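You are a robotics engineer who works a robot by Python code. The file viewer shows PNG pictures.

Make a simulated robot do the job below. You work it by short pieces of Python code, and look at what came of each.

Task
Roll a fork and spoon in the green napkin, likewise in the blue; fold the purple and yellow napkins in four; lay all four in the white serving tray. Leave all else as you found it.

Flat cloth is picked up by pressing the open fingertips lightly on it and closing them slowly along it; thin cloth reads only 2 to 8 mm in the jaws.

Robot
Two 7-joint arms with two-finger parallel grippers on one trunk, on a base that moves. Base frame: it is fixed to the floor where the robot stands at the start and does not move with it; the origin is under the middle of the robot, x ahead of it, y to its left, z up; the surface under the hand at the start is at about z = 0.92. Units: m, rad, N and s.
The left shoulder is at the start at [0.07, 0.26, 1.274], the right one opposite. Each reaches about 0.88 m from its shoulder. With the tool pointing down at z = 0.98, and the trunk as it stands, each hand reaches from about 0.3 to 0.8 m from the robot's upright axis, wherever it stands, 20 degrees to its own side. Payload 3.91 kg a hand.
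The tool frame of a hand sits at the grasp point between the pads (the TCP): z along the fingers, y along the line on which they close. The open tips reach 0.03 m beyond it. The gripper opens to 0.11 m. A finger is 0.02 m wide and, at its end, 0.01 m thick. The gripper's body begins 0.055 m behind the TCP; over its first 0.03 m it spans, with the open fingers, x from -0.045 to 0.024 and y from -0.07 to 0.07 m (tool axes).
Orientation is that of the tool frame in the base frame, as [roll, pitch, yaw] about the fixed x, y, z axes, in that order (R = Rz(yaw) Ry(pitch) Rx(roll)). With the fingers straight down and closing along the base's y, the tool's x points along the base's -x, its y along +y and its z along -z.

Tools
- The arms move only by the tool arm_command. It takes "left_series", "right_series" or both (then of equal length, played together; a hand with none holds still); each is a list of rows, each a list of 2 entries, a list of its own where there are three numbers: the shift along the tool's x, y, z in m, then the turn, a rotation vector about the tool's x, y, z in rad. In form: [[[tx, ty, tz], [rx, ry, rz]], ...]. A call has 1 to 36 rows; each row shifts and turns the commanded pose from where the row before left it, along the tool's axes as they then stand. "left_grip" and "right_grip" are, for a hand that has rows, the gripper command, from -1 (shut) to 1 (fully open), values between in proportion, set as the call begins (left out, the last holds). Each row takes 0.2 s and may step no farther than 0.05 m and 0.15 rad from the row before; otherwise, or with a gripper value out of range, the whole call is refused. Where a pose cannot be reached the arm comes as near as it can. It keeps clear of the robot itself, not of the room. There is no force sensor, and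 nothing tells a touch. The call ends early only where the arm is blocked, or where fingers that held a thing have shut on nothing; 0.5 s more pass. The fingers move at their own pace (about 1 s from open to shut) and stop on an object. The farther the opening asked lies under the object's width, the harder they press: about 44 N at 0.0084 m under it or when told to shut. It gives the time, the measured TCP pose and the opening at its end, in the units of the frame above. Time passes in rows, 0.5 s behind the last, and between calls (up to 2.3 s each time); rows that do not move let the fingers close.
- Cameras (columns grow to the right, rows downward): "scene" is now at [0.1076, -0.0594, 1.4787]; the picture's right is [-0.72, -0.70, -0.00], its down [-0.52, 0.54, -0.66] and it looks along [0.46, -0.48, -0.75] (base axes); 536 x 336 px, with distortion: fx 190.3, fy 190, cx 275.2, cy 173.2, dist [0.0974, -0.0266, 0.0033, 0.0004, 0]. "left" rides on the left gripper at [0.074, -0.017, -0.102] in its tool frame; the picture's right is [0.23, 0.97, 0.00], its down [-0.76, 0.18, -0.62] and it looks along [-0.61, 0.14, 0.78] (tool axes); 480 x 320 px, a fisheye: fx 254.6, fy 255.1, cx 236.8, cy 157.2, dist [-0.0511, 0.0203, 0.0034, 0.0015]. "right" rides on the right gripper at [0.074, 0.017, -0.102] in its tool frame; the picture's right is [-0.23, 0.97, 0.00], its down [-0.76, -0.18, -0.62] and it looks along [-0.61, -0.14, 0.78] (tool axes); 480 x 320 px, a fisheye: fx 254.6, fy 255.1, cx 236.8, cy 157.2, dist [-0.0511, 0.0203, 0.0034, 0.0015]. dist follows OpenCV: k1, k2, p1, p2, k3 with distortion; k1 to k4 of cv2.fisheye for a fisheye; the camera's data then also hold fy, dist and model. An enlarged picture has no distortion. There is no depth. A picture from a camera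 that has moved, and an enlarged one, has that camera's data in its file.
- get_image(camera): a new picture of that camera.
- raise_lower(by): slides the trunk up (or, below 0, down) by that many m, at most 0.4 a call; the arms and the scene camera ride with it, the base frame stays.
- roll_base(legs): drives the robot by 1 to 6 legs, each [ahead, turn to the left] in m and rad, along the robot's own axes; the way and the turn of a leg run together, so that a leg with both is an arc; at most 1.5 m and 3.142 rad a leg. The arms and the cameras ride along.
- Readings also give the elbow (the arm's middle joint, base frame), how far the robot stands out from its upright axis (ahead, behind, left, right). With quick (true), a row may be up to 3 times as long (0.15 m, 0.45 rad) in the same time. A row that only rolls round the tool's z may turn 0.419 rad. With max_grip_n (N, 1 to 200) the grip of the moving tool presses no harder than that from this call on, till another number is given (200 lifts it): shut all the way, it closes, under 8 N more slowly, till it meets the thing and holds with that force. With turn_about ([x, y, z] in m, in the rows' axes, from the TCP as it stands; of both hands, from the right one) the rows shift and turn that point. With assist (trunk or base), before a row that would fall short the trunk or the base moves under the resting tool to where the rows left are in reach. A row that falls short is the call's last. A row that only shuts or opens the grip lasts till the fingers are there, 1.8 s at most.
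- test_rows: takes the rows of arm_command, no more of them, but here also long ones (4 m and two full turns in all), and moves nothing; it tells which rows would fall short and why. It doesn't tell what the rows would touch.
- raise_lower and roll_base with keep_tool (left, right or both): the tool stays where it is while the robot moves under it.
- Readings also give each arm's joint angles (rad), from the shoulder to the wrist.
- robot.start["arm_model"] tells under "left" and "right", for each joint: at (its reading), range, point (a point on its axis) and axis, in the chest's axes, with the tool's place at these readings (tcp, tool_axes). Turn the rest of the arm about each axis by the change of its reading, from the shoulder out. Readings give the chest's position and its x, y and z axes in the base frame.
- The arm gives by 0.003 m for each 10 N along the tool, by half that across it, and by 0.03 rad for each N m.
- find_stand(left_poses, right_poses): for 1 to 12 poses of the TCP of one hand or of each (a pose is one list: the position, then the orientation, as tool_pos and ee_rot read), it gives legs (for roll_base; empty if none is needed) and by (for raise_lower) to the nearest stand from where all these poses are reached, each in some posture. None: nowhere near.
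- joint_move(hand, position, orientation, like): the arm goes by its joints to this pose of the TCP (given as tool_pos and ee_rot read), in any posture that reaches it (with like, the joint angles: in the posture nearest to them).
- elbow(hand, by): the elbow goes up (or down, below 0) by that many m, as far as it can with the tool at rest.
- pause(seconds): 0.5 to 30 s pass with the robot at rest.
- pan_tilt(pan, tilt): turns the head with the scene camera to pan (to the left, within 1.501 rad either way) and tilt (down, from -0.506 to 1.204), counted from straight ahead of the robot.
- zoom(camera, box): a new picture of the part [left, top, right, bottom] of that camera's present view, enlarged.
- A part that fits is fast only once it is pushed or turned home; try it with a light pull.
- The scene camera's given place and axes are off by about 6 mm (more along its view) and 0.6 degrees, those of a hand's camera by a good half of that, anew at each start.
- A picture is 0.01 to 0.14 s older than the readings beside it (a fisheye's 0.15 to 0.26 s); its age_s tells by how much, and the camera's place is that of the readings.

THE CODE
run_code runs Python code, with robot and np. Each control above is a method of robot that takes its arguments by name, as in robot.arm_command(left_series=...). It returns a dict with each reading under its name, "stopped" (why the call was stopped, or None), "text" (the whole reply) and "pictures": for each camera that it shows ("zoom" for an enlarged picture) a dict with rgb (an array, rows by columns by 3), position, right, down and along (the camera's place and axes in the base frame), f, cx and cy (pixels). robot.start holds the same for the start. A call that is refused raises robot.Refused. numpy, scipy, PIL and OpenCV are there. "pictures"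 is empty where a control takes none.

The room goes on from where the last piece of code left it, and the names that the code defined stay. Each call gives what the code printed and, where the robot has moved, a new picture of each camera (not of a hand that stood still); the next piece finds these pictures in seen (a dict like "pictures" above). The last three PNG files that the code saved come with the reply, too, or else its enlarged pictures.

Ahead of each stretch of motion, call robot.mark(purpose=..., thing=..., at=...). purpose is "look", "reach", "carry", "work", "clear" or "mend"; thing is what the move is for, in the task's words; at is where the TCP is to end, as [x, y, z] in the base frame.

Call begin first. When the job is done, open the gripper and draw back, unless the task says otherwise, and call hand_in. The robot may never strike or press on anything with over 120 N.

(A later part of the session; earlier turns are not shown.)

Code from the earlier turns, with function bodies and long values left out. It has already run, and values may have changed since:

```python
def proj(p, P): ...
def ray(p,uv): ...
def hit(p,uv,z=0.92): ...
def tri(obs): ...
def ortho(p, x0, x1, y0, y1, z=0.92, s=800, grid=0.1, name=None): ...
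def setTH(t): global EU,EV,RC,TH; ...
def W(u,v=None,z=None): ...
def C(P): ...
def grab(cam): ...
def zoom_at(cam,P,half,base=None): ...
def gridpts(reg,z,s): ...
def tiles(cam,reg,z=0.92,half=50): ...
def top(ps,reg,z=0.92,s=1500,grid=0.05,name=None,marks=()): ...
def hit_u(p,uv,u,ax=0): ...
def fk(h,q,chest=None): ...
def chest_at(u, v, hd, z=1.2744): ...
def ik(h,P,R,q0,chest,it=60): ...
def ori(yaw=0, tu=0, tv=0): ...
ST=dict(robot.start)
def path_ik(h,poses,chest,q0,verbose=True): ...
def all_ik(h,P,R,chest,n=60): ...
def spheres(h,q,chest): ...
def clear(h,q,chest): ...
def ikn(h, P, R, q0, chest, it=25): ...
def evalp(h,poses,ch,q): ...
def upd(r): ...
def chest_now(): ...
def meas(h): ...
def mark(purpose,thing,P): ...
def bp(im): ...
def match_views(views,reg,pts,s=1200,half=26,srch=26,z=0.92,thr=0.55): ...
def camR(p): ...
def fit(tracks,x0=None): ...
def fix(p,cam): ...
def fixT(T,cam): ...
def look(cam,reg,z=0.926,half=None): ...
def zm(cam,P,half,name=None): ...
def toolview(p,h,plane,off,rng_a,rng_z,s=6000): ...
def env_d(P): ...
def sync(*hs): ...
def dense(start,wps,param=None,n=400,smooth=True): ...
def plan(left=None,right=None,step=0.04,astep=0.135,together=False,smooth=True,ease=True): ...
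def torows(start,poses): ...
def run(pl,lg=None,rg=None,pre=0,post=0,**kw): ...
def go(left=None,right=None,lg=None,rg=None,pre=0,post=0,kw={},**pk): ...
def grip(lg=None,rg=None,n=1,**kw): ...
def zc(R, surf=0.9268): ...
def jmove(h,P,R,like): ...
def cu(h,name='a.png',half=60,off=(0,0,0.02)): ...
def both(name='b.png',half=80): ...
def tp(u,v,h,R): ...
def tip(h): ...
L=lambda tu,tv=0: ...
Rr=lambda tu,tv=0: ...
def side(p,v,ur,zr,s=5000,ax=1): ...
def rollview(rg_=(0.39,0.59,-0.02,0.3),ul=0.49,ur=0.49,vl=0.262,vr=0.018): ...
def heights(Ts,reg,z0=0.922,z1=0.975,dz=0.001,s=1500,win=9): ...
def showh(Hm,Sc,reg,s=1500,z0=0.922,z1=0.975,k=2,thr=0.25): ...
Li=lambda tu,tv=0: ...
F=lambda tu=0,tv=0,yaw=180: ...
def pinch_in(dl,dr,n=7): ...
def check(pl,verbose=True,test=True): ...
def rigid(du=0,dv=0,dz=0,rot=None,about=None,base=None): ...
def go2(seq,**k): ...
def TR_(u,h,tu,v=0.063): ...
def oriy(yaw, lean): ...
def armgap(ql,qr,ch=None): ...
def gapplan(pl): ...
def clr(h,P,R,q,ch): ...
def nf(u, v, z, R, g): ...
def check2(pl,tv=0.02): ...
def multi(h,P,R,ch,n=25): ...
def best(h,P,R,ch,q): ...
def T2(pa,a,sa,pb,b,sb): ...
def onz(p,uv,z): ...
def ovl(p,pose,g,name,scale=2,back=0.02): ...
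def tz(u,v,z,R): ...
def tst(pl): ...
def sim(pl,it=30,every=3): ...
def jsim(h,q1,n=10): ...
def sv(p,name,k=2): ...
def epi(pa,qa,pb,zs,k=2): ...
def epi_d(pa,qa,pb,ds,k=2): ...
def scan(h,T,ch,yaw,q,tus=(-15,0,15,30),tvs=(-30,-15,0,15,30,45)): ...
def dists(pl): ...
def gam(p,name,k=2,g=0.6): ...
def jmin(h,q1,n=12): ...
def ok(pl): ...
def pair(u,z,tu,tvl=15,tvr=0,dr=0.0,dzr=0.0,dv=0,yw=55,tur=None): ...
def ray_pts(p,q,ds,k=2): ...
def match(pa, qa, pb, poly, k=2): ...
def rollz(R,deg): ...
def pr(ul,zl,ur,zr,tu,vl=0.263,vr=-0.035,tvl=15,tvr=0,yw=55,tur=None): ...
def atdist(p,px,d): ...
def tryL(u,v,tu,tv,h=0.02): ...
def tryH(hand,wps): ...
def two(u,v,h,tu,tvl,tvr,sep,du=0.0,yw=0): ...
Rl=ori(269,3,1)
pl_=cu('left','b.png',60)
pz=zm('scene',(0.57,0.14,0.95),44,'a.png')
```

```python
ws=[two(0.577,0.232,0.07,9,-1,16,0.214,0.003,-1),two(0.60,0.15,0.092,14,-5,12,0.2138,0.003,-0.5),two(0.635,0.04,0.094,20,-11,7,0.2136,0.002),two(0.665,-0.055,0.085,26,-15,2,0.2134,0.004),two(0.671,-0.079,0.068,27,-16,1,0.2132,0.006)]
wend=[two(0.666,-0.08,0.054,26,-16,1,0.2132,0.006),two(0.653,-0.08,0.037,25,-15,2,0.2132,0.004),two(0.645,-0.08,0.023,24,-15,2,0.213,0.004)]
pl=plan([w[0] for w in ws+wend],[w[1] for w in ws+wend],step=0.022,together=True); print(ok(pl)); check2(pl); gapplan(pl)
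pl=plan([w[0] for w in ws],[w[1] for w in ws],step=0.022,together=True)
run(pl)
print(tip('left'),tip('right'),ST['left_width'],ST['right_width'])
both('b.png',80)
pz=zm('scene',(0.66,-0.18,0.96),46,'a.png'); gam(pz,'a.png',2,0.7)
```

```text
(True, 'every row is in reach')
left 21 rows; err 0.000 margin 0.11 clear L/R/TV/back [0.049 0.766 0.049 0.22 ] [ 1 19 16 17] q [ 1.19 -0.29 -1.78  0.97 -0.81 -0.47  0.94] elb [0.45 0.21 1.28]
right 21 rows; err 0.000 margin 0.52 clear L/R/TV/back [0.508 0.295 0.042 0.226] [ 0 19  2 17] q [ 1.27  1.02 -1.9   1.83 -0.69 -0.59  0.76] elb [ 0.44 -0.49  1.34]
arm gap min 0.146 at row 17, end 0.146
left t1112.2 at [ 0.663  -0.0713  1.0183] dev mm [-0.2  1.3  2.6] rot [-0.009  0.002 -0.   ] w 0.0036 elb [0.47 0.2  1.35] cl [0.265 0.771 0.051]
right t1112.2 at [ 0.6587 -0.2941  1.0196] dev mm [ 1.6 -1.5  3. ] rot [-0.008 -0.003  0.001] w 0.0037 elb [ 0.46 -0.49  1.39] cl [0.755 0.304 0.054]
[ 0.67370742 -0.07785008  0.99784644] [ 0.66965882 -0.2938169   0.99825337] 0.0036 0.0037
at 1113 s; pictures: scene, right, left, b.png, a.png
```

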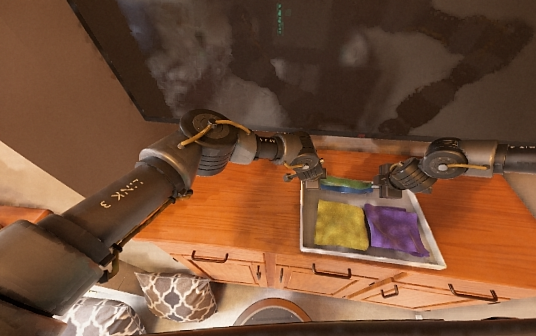

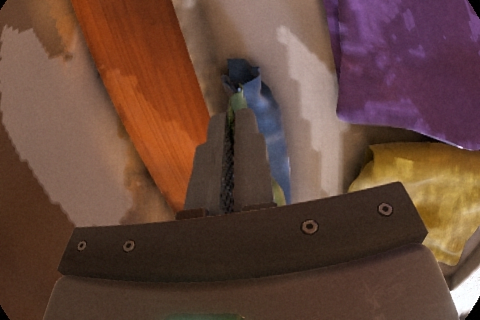

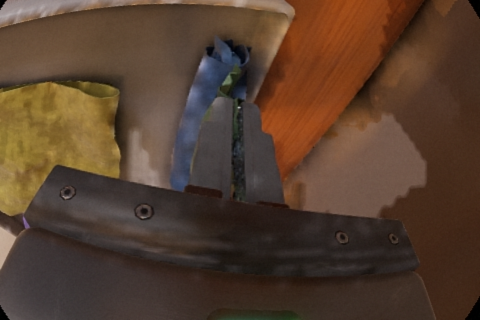

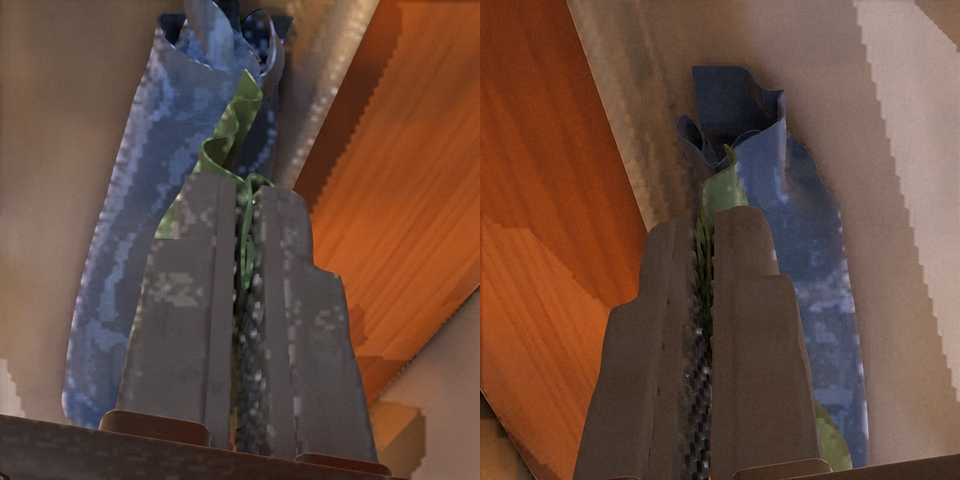

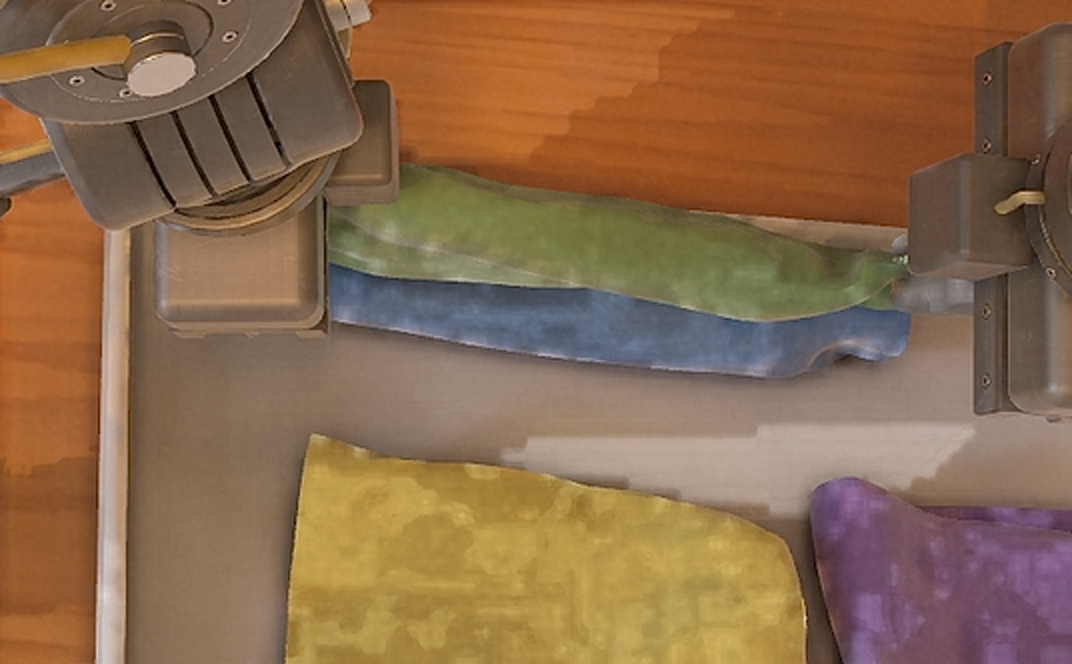

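```python
wend=[two(0.662,-0.08,0.054,26,-16,1,0.2132,0.006),two(0.650,-0.08,0.037,25,-15,2,0.2132,0.005),two(0.644,-0.08,0.022,24,-15,2,0.213,0.005)]
pl=plan([w[0] for w in wend],[w[1] for w in wend],step=0.009,together=True); print(ok(pl)); check2(pl)
run(pl)
print(tip('left'),tip('right'),ST['left_width'],ST['right_width'])
both('b.png',80)
pz=zm('scene',(0.66,-0.18,0.96),46,'a.png'); gam(pz,'a.png',2,0.7)
```

```text
(True, 'every row is in reach')
left 7 rows; err 0.000 margin 0.08 clear L/R/TV/back [0.263 0.766 0.054 0.222] [3 4 0 0] q [ 1.19 -0.29 -1.78  0.98 -0.81 -0.47  0.94] elb [0.45 0.21 1.28]
right 7 rows; err 0.000 margin 0.50 clear L/R/TV/back [0.755 0.294 0.056 0.228] [3 4 0 0] q [ 1.27  1.02 -1.91  1.84 -0.69 -0.59  0.77] elb [ 0.44 -0.5   1.34]
left t1114.3 at [ 0.6376 -0.0726  0.9722] dev mm [0.8 1.4 1.9] rot [-0.004 -0.004  0.   ] w 0.0036 elb [0.46 0.2  1.31] cl [0.269 0.768 0.072]
right t1114.3 at [ 0.6332 -0.2951  0.9739] dev mm [ 1.4 -1.3  2.8] rot [-0.006 -0.006  0.   ] w 0.0037 elb [ 0.46 -0.49  1.36] cl [0.754 0.305 0.069]
[ 0.64734376 -0.07868545  0.95113201] [ 0.64306126 -0.29438838  0.95203961] 0.0036 0.0037
at 1114 s; pictures: scene, right, left, b.png, a.png
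```

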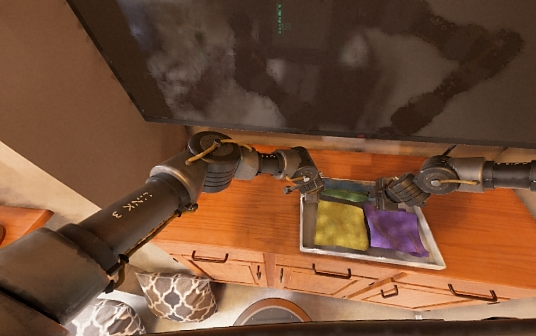

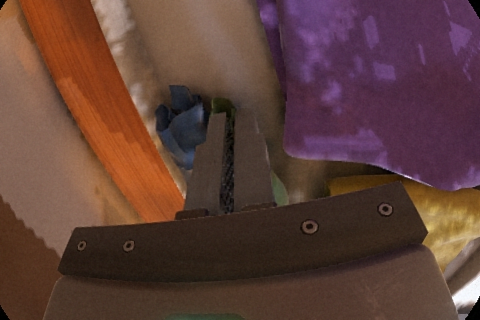

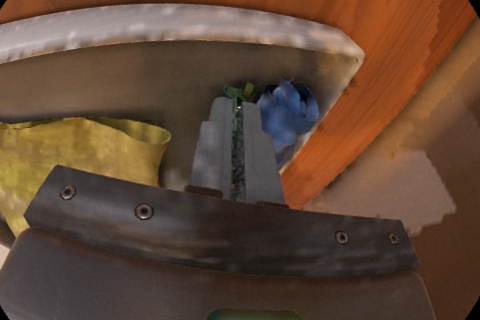

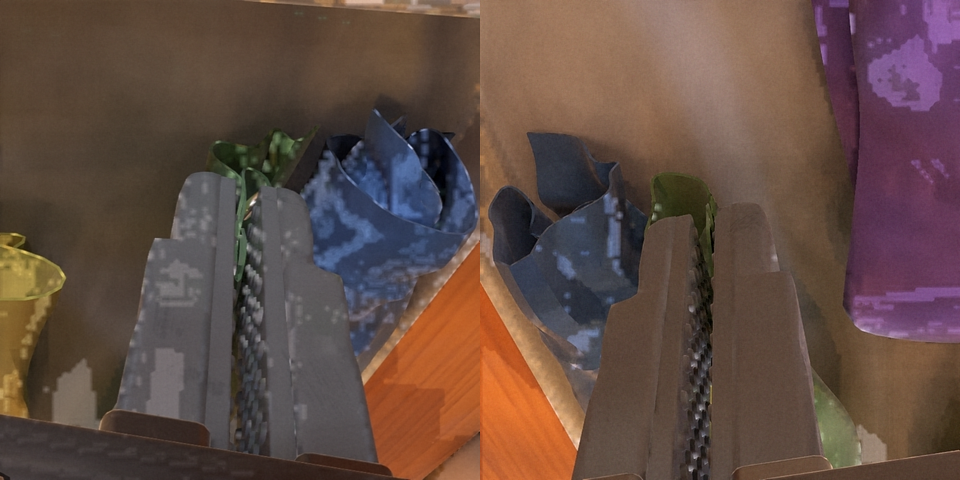

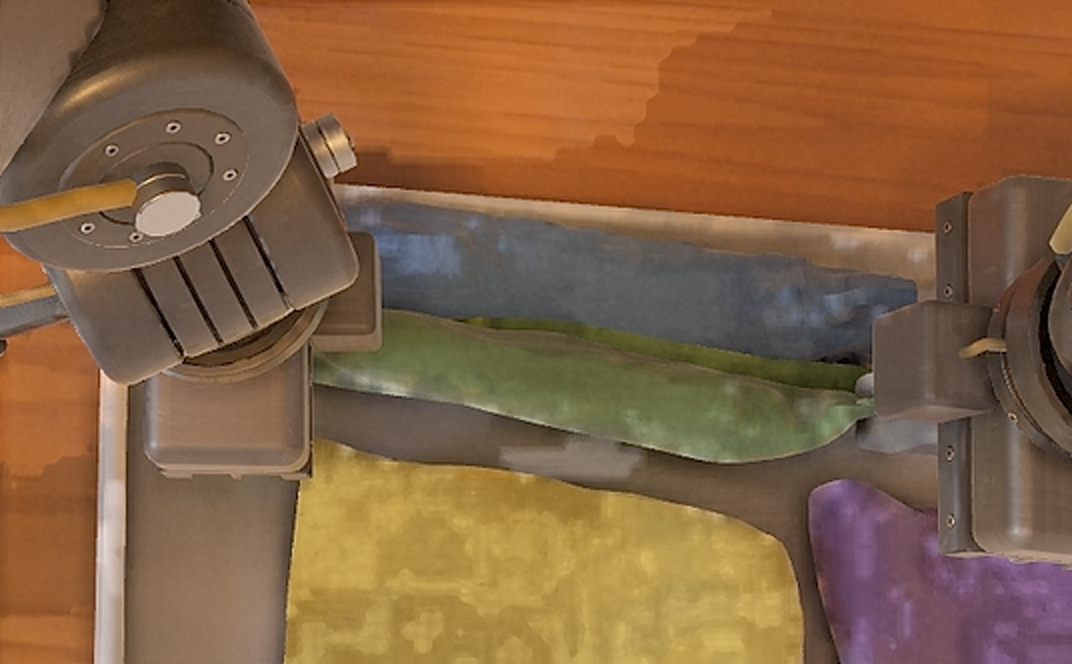

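```python
RL,RR=ori(270,24,-15),ori(90,24,2)
go([tp(0.648,-0.081,0.015,RL)],[tp(0.643,-0.292,0.013,RR)],step=0.006)
print(tip('left'),tip('right'))
mark('clear','green napkin roll',(0.60,-0.03,1.05))
go([tp(0.648,-0.080,0.0175,RL)],[tp(0.643,-0.293,0.0155,RR)],lg=0.026,rg=0.026,pre=1,post=1,step=0.004)
both('b.png',80)
pz=zm('scene',(0.66,-0.18,0.96),46,'a.png'); gam(pz,'a.png',2,0.7)
```

```text
left t1115.2 at [ 0.6386 -0.0733  0.9655] dev mm [0.3 1.6 2.2] rot [-0.004 -0.004  0.   ] w 0.0036 elb [0.45 0.19 1.3 ] cl [0.272 0.767 0.072]
right t1115.2 at [ 0.635  -0.2948  0.9653] dev mm [ 1.8 -2.   3.2] rot [-0.006 -0.006  0.   ] w 0.0037 elb [ 0.46 -0.48  1.36] cl [0.755 0.308 0.068]
[ 0.64834063 -0.07944457  0.94443201] [ 0.64490853 -0.2941098   0.94343961]
left t1116.6 at [ 0.6389 -0.0728  0.968 ] dev mm [0.5 1.2 2.2] rot [-0.004 -0.004  0.   ] w 0.0256 elb [0.46 0.19 1.3 ] cl [0.271 0.768 0.071]
right t1116.6 at [ 0.6343 -0.2953  0.9679] dev mm [ 1.  -1.5  3.3] rot [-0.004 -0.006  0.   ] w 0.0257 elb [ 0.46 -0.48  1.36] cl [0.755 0.306 0.068]
at 1117 s; pictures: scene, right, left, b.png, a.png
```

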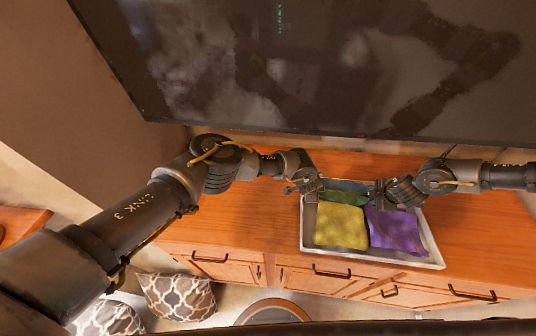

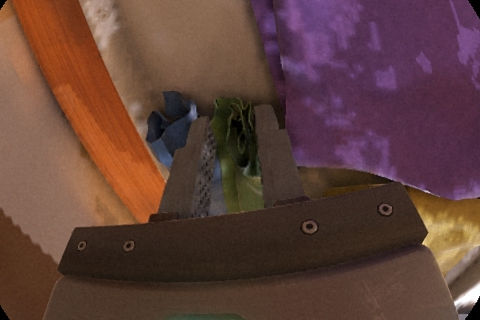

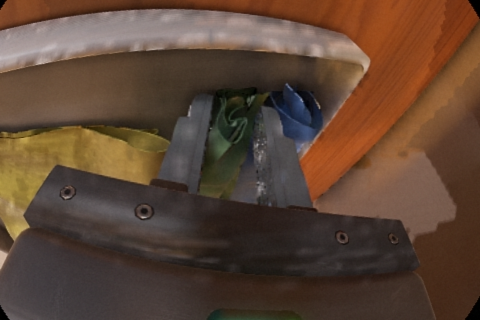

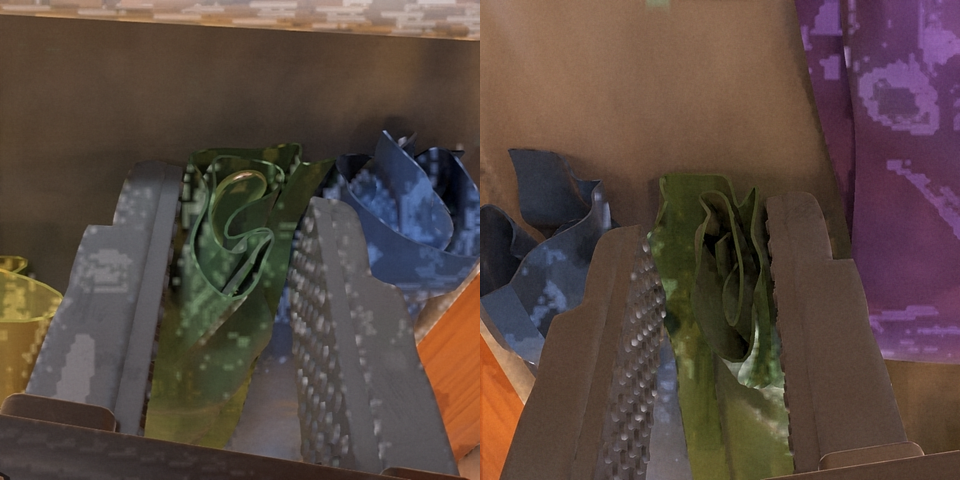

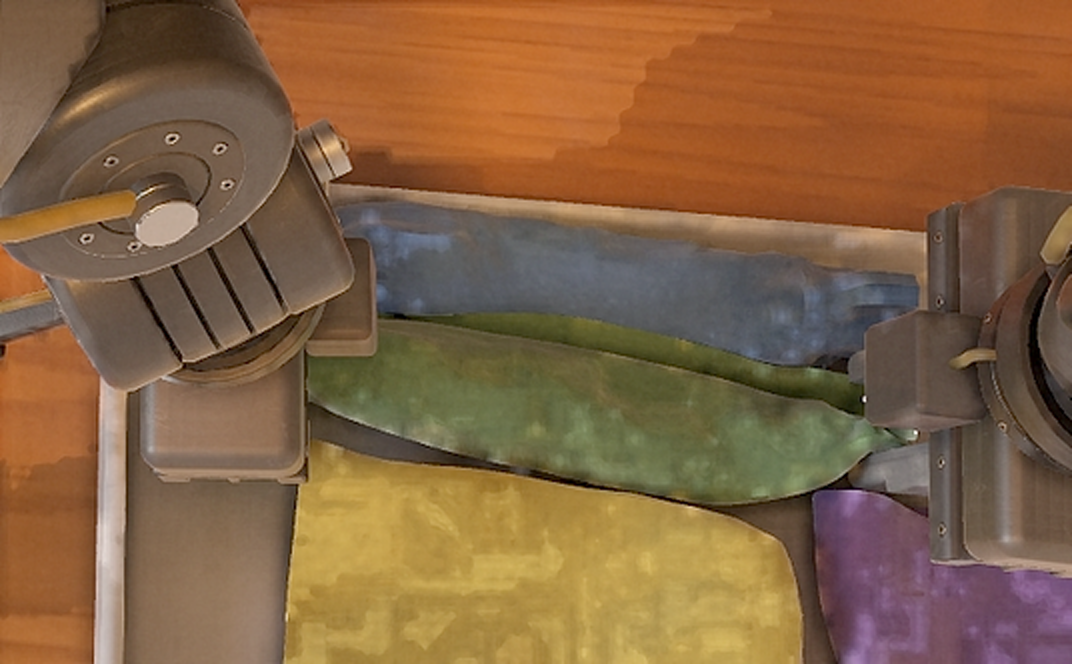

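```python
wl=[tp(0.647,-0.056,0.023,RL),tp(0.636,-0.05,0.054,RL),tp(0.605,-0.01,0.10,ori(270,22,-12))]
wr=[tp(0.643,-0.316,0.022,RR),tp(0.633,-0.326,0.054,RR),tp(0.605,-0.345,0.10,ori(90,22,4))]
pl=plan(wl,wr,step=0.02,together=True); print(ok(pl)); check2(pl)
run(pl)
pb=zm('left',(0.66,-0.08,0.945),45,'b.png'); gam(pb,'b.png',2,0.6)
pc=zm('right',(0.66,-0.30,0.945),45,'c.png'); gam(pc,'c.png',2,0.6)
pz=zm('scene',(0.66,-0.18,0.96),46,'a.png'); gam(pz,'a.png',2,0.7)
```

```text
(True, 'every row is in reach')
left 8 rows; err 0.000 margin 0.11 clear L/R/TV/back [0.196 0.776 0.067 0.241] [7 0 1 0] q [ 1.37 -0.1  -1.74  1.47 -1.1  -0.52  1.31] elb [0.48 0.28 1.34]
right 8 rows; err 0.000 margin 0.48 clear L/R/TV/back [0.755 0.243 0.07  0.246] [3 7 0 0] q [ 1.42  1.27 -1.86  2.04 -0.87 -0.47  0.77] elb [ 0.38 -0.55  1.39]
left t1118.7 at [ 0.5965 -0.0033  1.0508] dev mm [0.4 1.8 1.9] rot [-0.004 -0.003  0.001] w 0.0256 elb [0.48 0.28 1.37] cl [0.202 0.834 0.077]
right t1118.7 at [ 0.5971 -0.3477  1.0523] dev mm [ 1.1 -1.1  2.9] rot [-0.005 -0.005  0.002] w 0.0257 elb [ 0.39 -0.55  1.41] cl [0.755 0.246 0.075]
at 1119 s; pictures: scene, right, left, b.png, c.png, a.png
```

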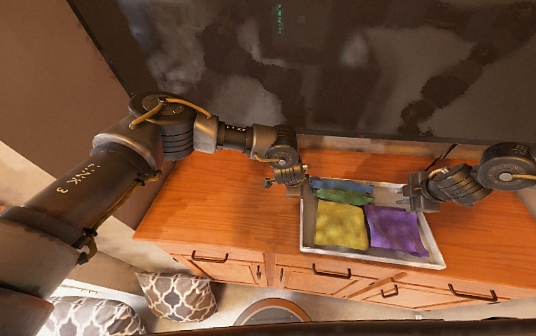

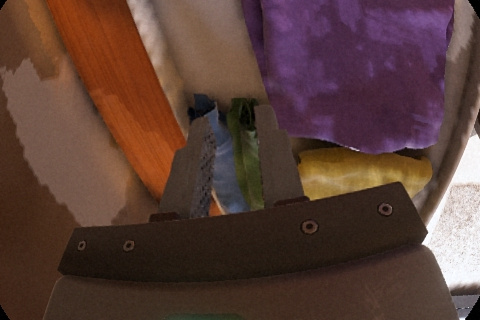

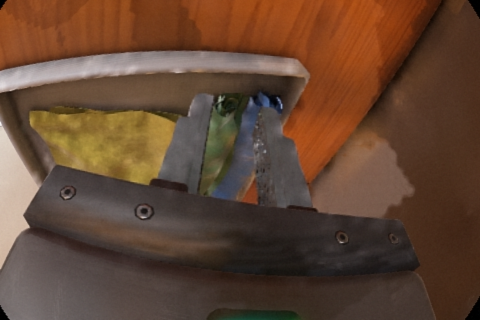

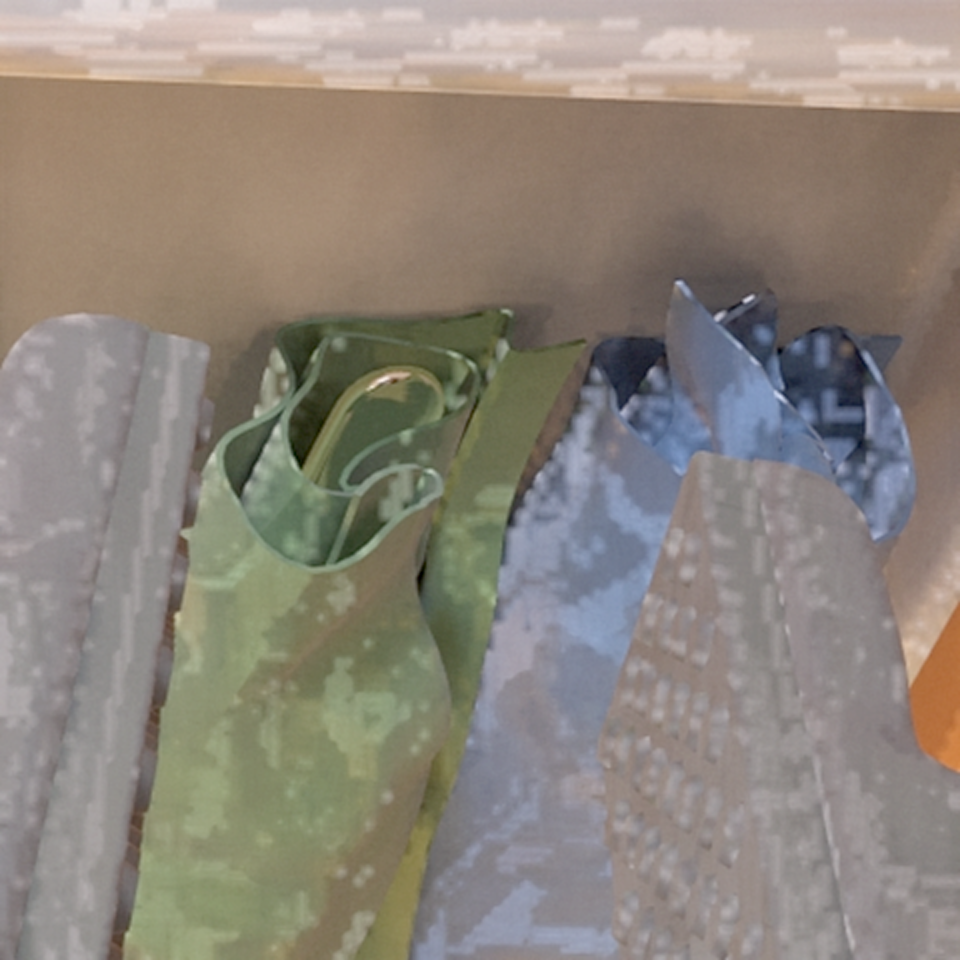

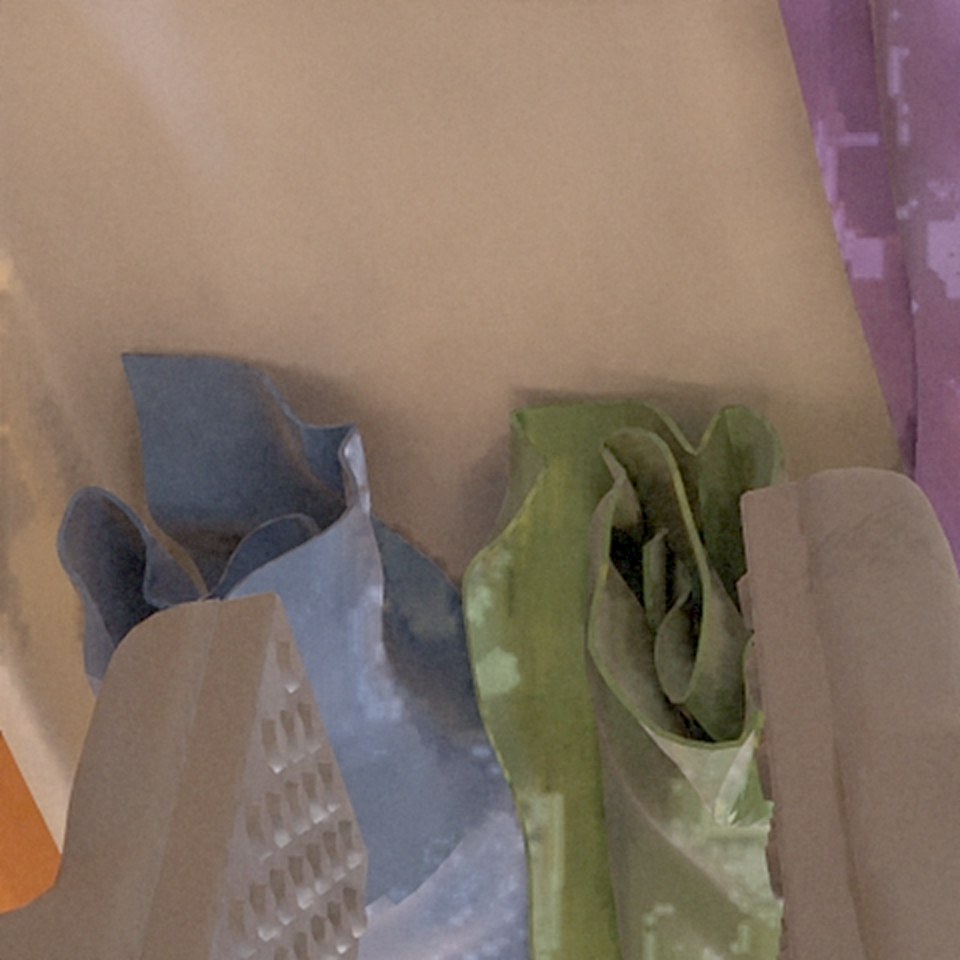

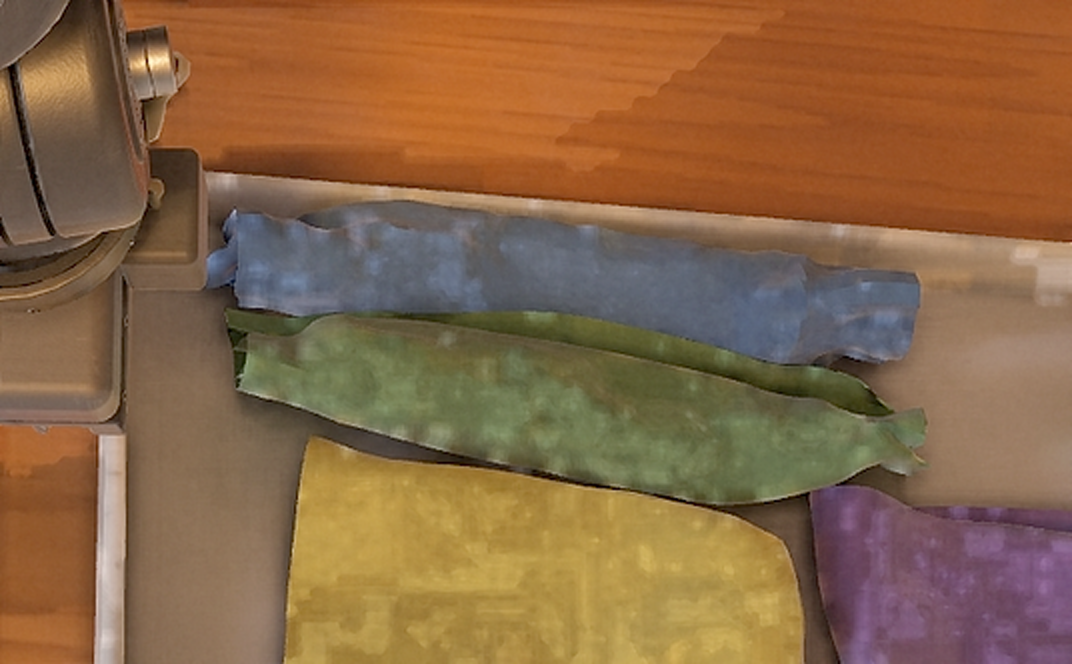

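```python
wl=[tz(0.54,0.06,1.08,ori(270,17,-5)),tz(0.46,0.17,1.13,L(12,3))]
wr=[tz(0.54,-0.44,1.08,ori(90,17,6)),tz(0.47,-0.55,1.11,ori(90,14,6))]
pl=plan(wl,wr,step=0.035,together=True); print(ok(pl)); check2(pl); sim(pl,every=3)
```

```text
(True, 'every row is in reach')
left 9 rows; err 0.000 margin 0.22 clear L/R/TV/back [0.138 0.839 0.078 0.287] [8 0 0 0] q [ 1.96  0.05 -2.05  2.29 -1.11 -0.16  2.  ] elb [0.46 0.34 1.55]
right 9 rows; err 0.000 margin 0.26 clear L/R/TV/back [0.755 0.204 0.077 0.287] [8 8 0 0] q [ 1.49  1.86 -1.62  1.94 -1.19  0.02  0.23] elb [ 0.17 -0.6   1.42]
l 0 0.000 0.29 [ 1.49 -0.11 -1.88  1.54 -1.04 -0.43  1.45] elb [0.48 0.28 1.38] wr [0.52 0.04 1.23] [0.2  0.84 0.08]
l 3 0.000 0.31 [ 1.73 -0.09 -2.    1.85 -1.06 -0.28  1.75] elb [0.48 0.29 1.46] wr [0.48 0.07 1.28] [0.19 0.89 0.1 ]
l 6 0.000 0.36 [ 1.92 -0.02 -2.07  2.16 -1.06 -0.19  1.94] elb [0.47 0.31 1.53] wr [0.44 0.13 1.32] [0.16 0.94 0.13]
l 8 0.000 0.22 [ 1.99  0.03 -2.1   2.29 -1.05 -0.16  2.  ] elb [0.46 0.33 1.56] wr [0.42 0.16 1.34] [0.15 0.96 0.14]
r 0 0.000 0.46 [ 1.46  1.31 -1.88  2.06 -0.88 -0.44  0.76] elb [ 0.36 -0.56  1.39] wr [ 0.52 -0.37  1.23] [0.75 0.24 0.08]
r 3 0.000 0.43 [ 1.36  1.58 -1.61  2.08 -1.04 -0.22  0.6 ] elb [ 0.27 -0.59  1.41] wr [ 0.48 -0.45  1.28] [0.75 0.23 0.1 ]
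r 6 0.000 0.49 [ 0.94  1.8  -1.25  2.02 -0.96 -0.01  0.39] elb [ 0.2  -0.6   1.46] wr [ 0.44 -0.54  1.31] [0.75 0.24 0.14]
r 8 0.000 0.55 [ 0.69  1.91 -1.15  1.97 -0.81  0.1   0.32] elb [ 0.19 -0.59  1.5 ] wr [ 0.42 -0.57  1.32] [0.75 0.2  0.16]
at 1119 s; pictures: scene
```

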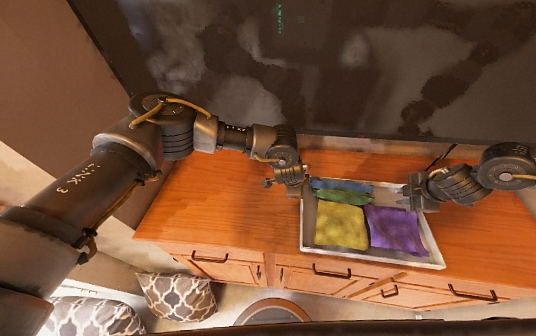

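```python
wl=[tz(0.54,0.06,1.08,ori(270,17,-5)),tz(0.46,0.17,1.13,L(12,3))]
wr=[tz(0.55,-0.38,1.09,ori(90,17,0)),tz(0.48,-0.42,1.14,ori(90,10,-5))]
pl=plan(wl,wr,step=0.035,together=True); print(ok(pl)); check2(pl)
mark('clear','white serving tray',(0.476,-0.418,1.163))
run(pl,lg=0.11,rg=0.11)
pz=zm('scene',(0.57,-0.25,0.94),72,'a.png'); gam(pz,'a.png',2,0.8)
pb=zm('scene',(0.47,-0.40,0.94),22,'b.png'); gam(pb,'b.png',2,0.7)
pc=zm('scene',(0.47,-0.12,0.94),26,'c.png'); gam(pc,'c.png',2,0.7)
```

```text
(False, 'right hand would fall short: row 9 (row 9: joint 3, 5 at its end (1 is at the shoulder); short by 0.004 m and 0.0 rad; another posture of the arm reac')
left 9 rows; err 0.000 margin 0.22 clear L/R/TV/back [0.139 0.84  0.078 0.288] [8 0 0 0] q [ 1.96  0.05 -2.06  2.29 -1.11 -0.16  2.  ] elb [0.46 0.34 1.55]
right 9 rows; err 0.042 margin 0.01 clear L/R/TV/back [0.755 0.228 0.074 0.287] [0 5 1 0] q [ 2.02  1.51 -1.98  2.41 -1.46 -0.15  1.05] elb [ 0.3  -0.59  1.43]
test: right hand would fall short: row 9 (row 9: joint 3, 5 at its end (1 is at the shoulder); short by 0.004 m and 0.0 rad; another posture of the arm reaches the last pose; with assist the robot looks for a place from which the rows are in reach)
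Traceback (most recent call last):
  File "code517", line 3, in <module>
    pl=plan(wl,wr,step=0.035,together=True); print(ok(pl)); check2(pl)
                                                            ~~~~~~^^^^
  File "code177", line 10, in check2
    check(pl)
    ~~~~~^^^^
  File "code73", line 14, in check
    if bad and test: raise RuntimeError('plan not clear')
                     ^^^^^^^^^^^^^^^^^^^^^^^^^^^^^^^^^^^^
RuntimeError: plan not clear
at 1119 s; pictures: scene
```

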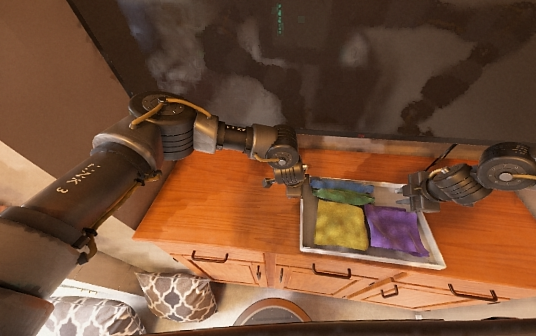

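```python
wr=[tz(0.565,-0.37,1.08,ori(90,21,3)),tz(0.52,-0.39,1.125,ori(90,20,2))]
pl=plan(wl,wr,step=0.035,together=True); o=ok(pl); print(o); check2(pl)
assert o[0]
mark('clear','white serving tray',(0.512,-0.391,1.147))
run(pl,lg=0.11,rg=0.11)
pz=zm('scene',(0.57,-0.25,0.94),72,'a.png'); gam(pz,'a.png',2,0.8)
pb=zm('right',(0.53,-0.36,0.94),90,'b.png'); gam(pb,'b.png',2,0.7)
pc=zm('scene',(0.47,-0.12,0.94),26,'c.png'); gam(pc,'c.png',2,0.7)
```

```text
(True, 'every row is in reach')
left 9 rows; err 0.000 margin 0.22 clear L/R/TV/back [0.139 0.84  0.078 0.288] [8 0 0 0] q [ 1.96  0.05 -2.06  2.29 -1.11 -0.16  2.  ] elb [0.46 0.34 1.55]
right 9 rows; err 0.000 margin 0.14 clear L/R/TV/back [0.755 0.228 0.074 0.286] [0 4 1 0] q [ 1.75  1.54 -1.82  2.37 -1.29 -0.31  0.94] elb [ 0.29 -0.59  1.41]
left t1121.0 at [0.4552 0.1718 1.1547] dev mm [0.2 3.  1.3] rot [-0.008 -0.002  0.001] w 0.11 elb [0.46 0.36 1.53] cl [0.122 0.97  0.137]
right t1121.0 at [ 0.513  -0.3913  1.1504] dev mm [ 1.2 -0.5  2.9] rot [ 0.001 -0.005  0.   ] w 0.11 elb [ 0.28 -0.59  1.42] cl [0.754 0.231 0.119]
at 1121 s; pictures: scene, right, left, a.png, b.png, c.png
```

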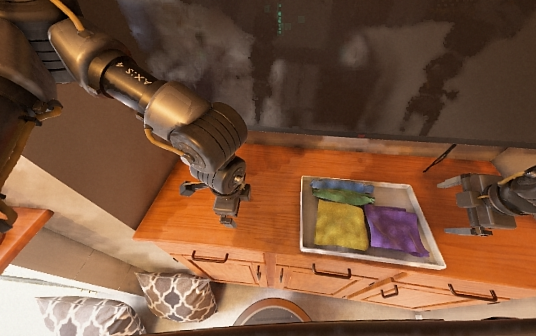

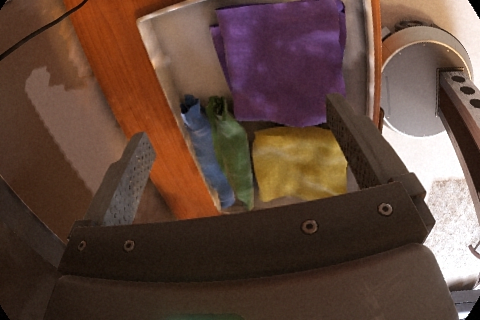

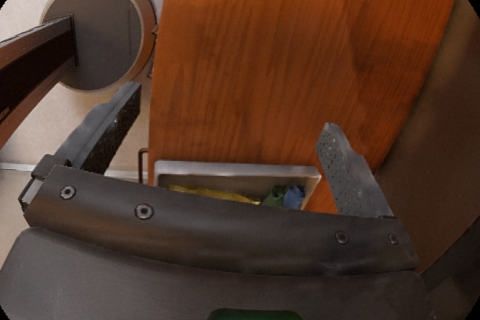

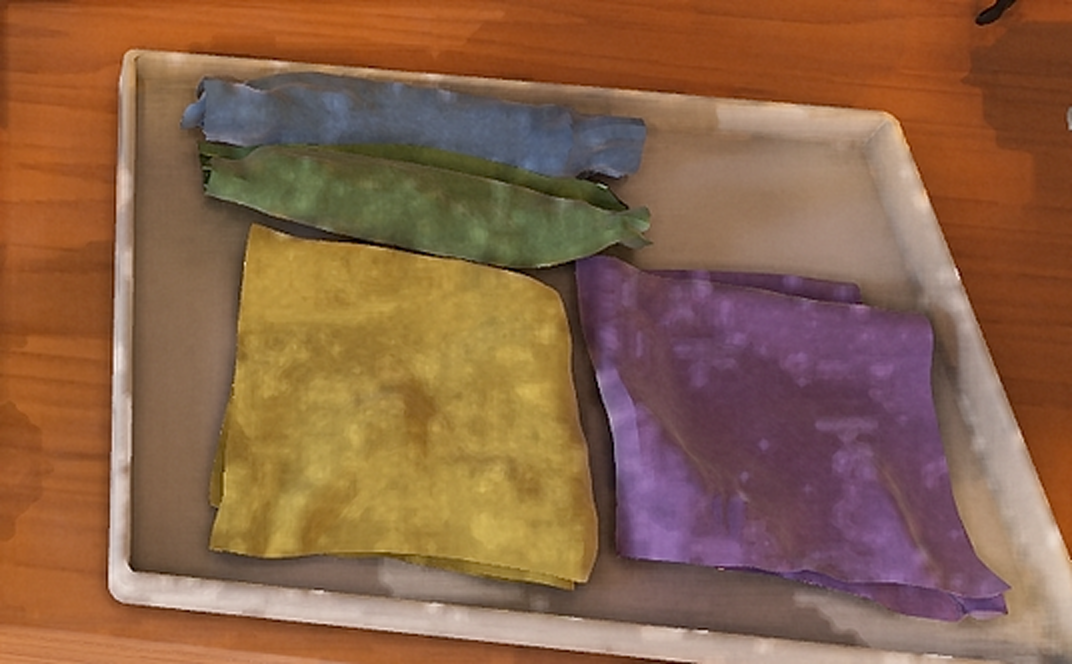

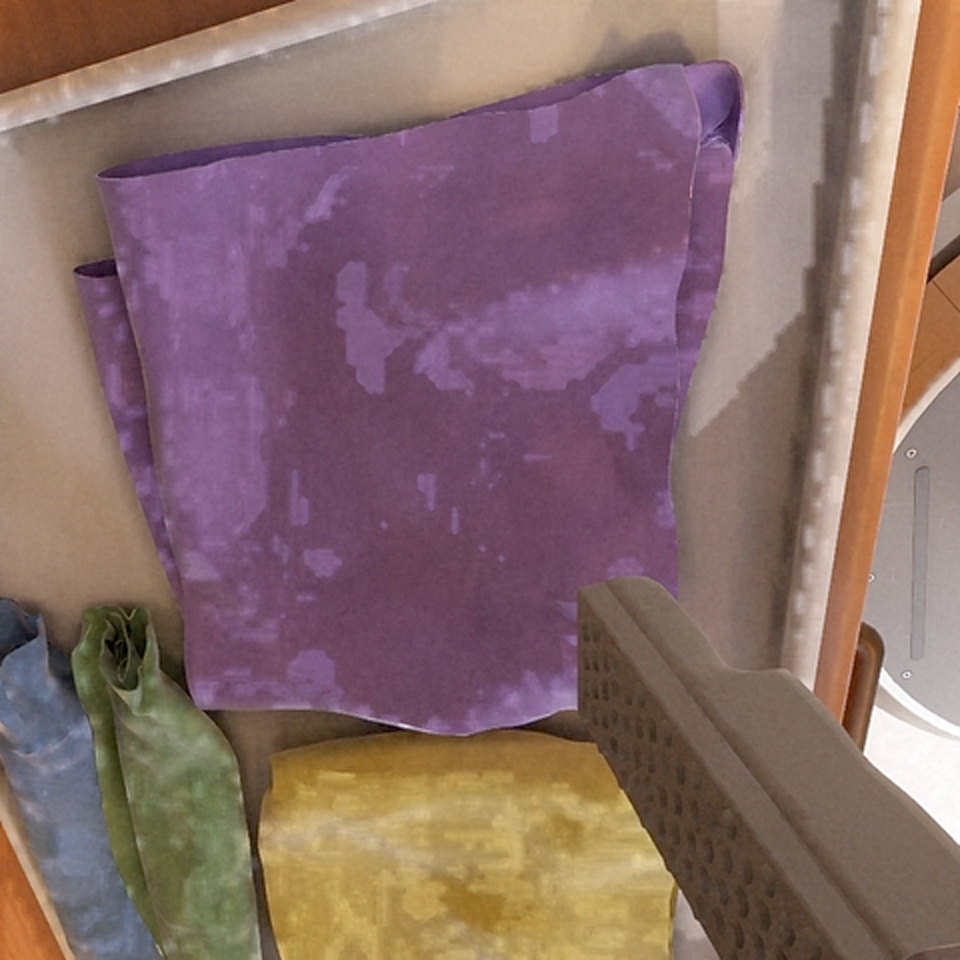

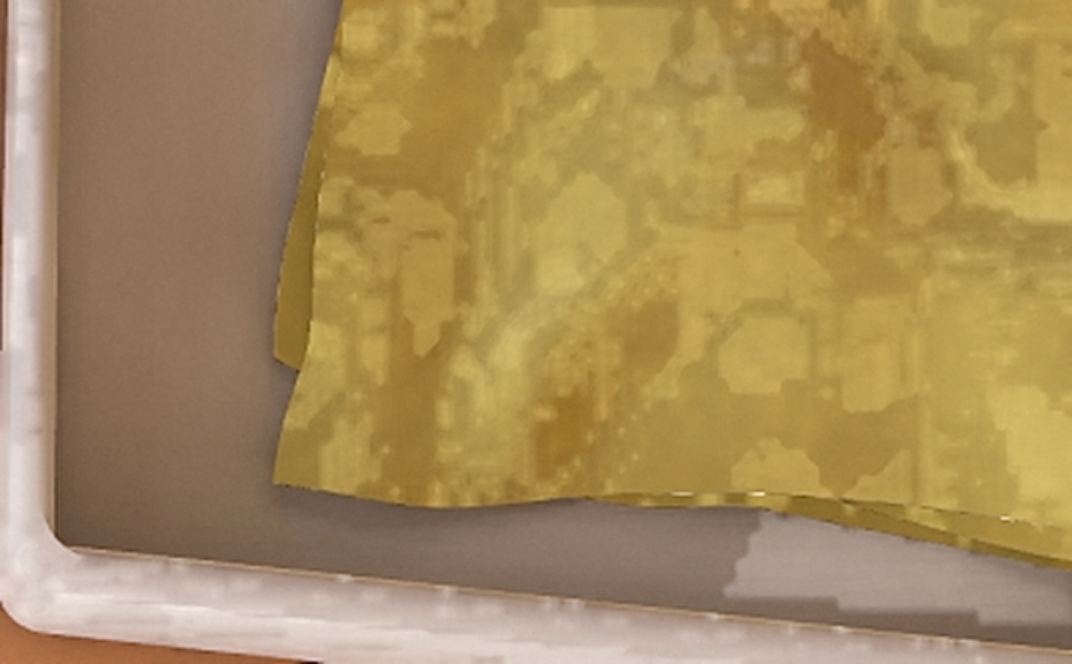

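```python
def m(px,z): return onz(pz,(px[0]/2,px[1]/2),z)
Y=[m((252,226),.935),m((558,292),.95),m((588,582),.945),m((210,548),.935)]
Pp=[m((577,258),.955),m((932,320),.94),m((1010,588),.94),m((618,555),.94)]
for n,Q in (('yellow',Y),('purple',Pp)):
    print(n,[round(float(np.linalg.norm((Q[i]-Q[(i+1)%4])[:2])),3) for i in range(4)])
print('purple far corners apart',np.linalg.norm(onz(pb,(98/2,177/2),.94)-onz(pb,(73/2,272/2),.935)).round(3))
print('blue',np.round(m((183,122),.945),3),np.round(m((645,135),.945),3),'green',np.round(m((207,175),.945),3),np.round(m((650,225),.945),3))
print('tray corners',[np.round(m(p_,.957),3) for p_ in [(125,52),(895,115),(110,598)]])
from PIL import Image
a=robot.start['pictures']['scene']['rgb']; b=robot.get_image(camera='scene')['pictures']['scene']['rgb']
Image.fromarray(np.vstack([a,b])).resize((1072,1344)).save('a.png')
```

```text
yellow [0.158, 0.148, 0.171, 0.181]
purple [0.186, 0.138, 0.178, 0.15]
purple far corners apart 0.029
blue [ 0.681 -0.059  0.945] [ 0.703 -0.32   0.945] green [ 0.647 -0.072  0.945] [ 0.642 -0.311  0.945]
tray corners [array([ 0.718, -0.023,  0.957]), array([ 0.724, -0.458,  0.957]), array([ 0.408, -0.025,  0.957])]
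at 1121 s; pictures: a.png
```

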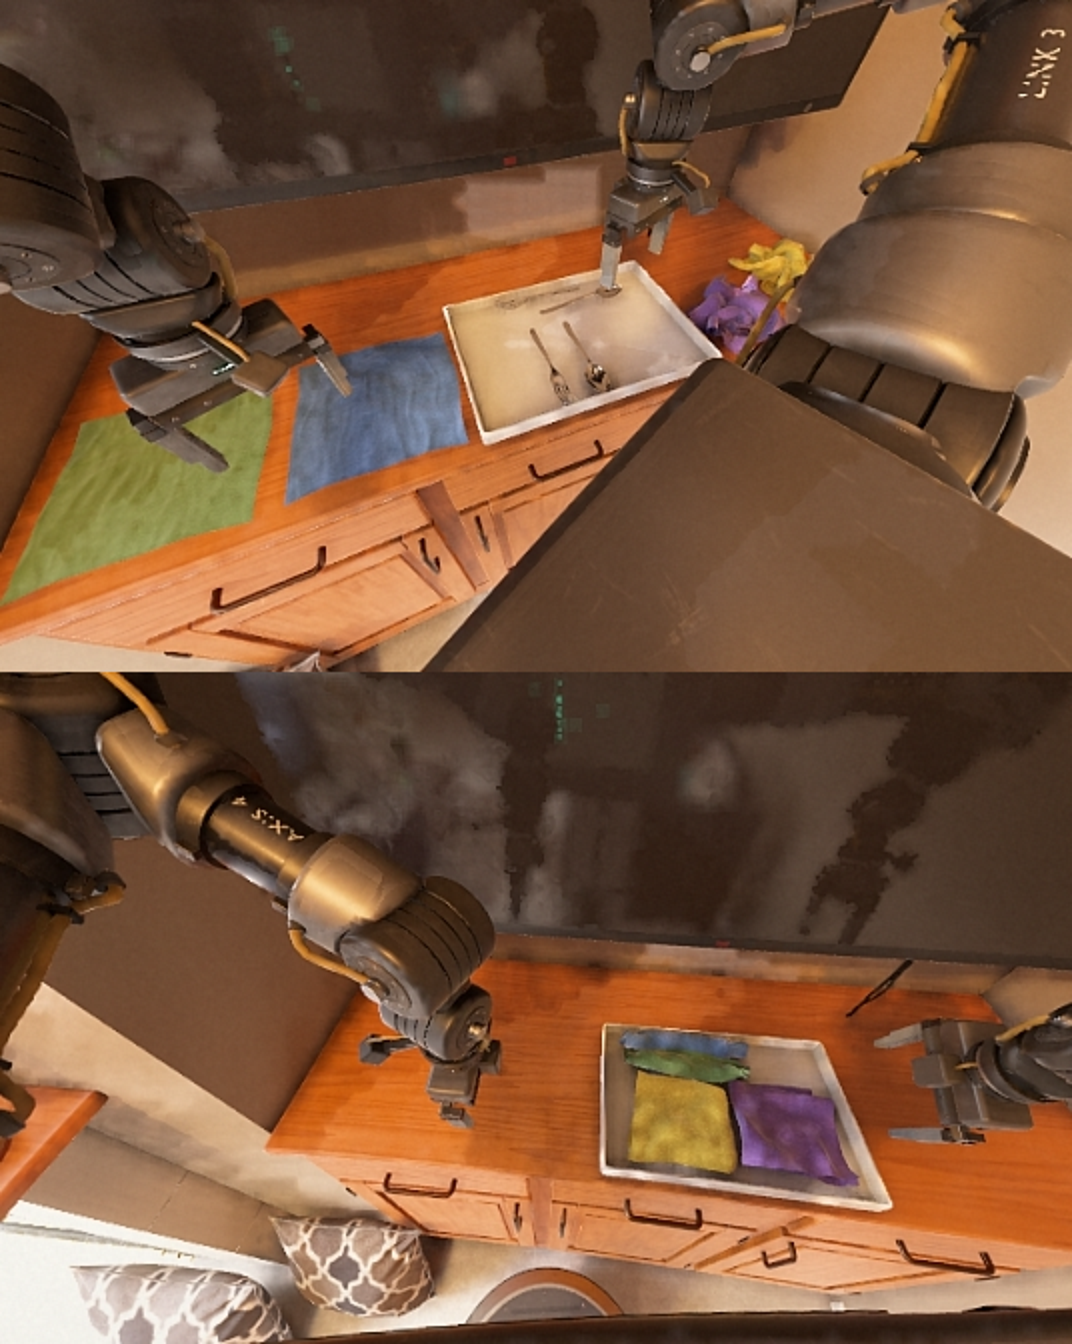

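Request:
hand_in()

```text
Handed in.
```

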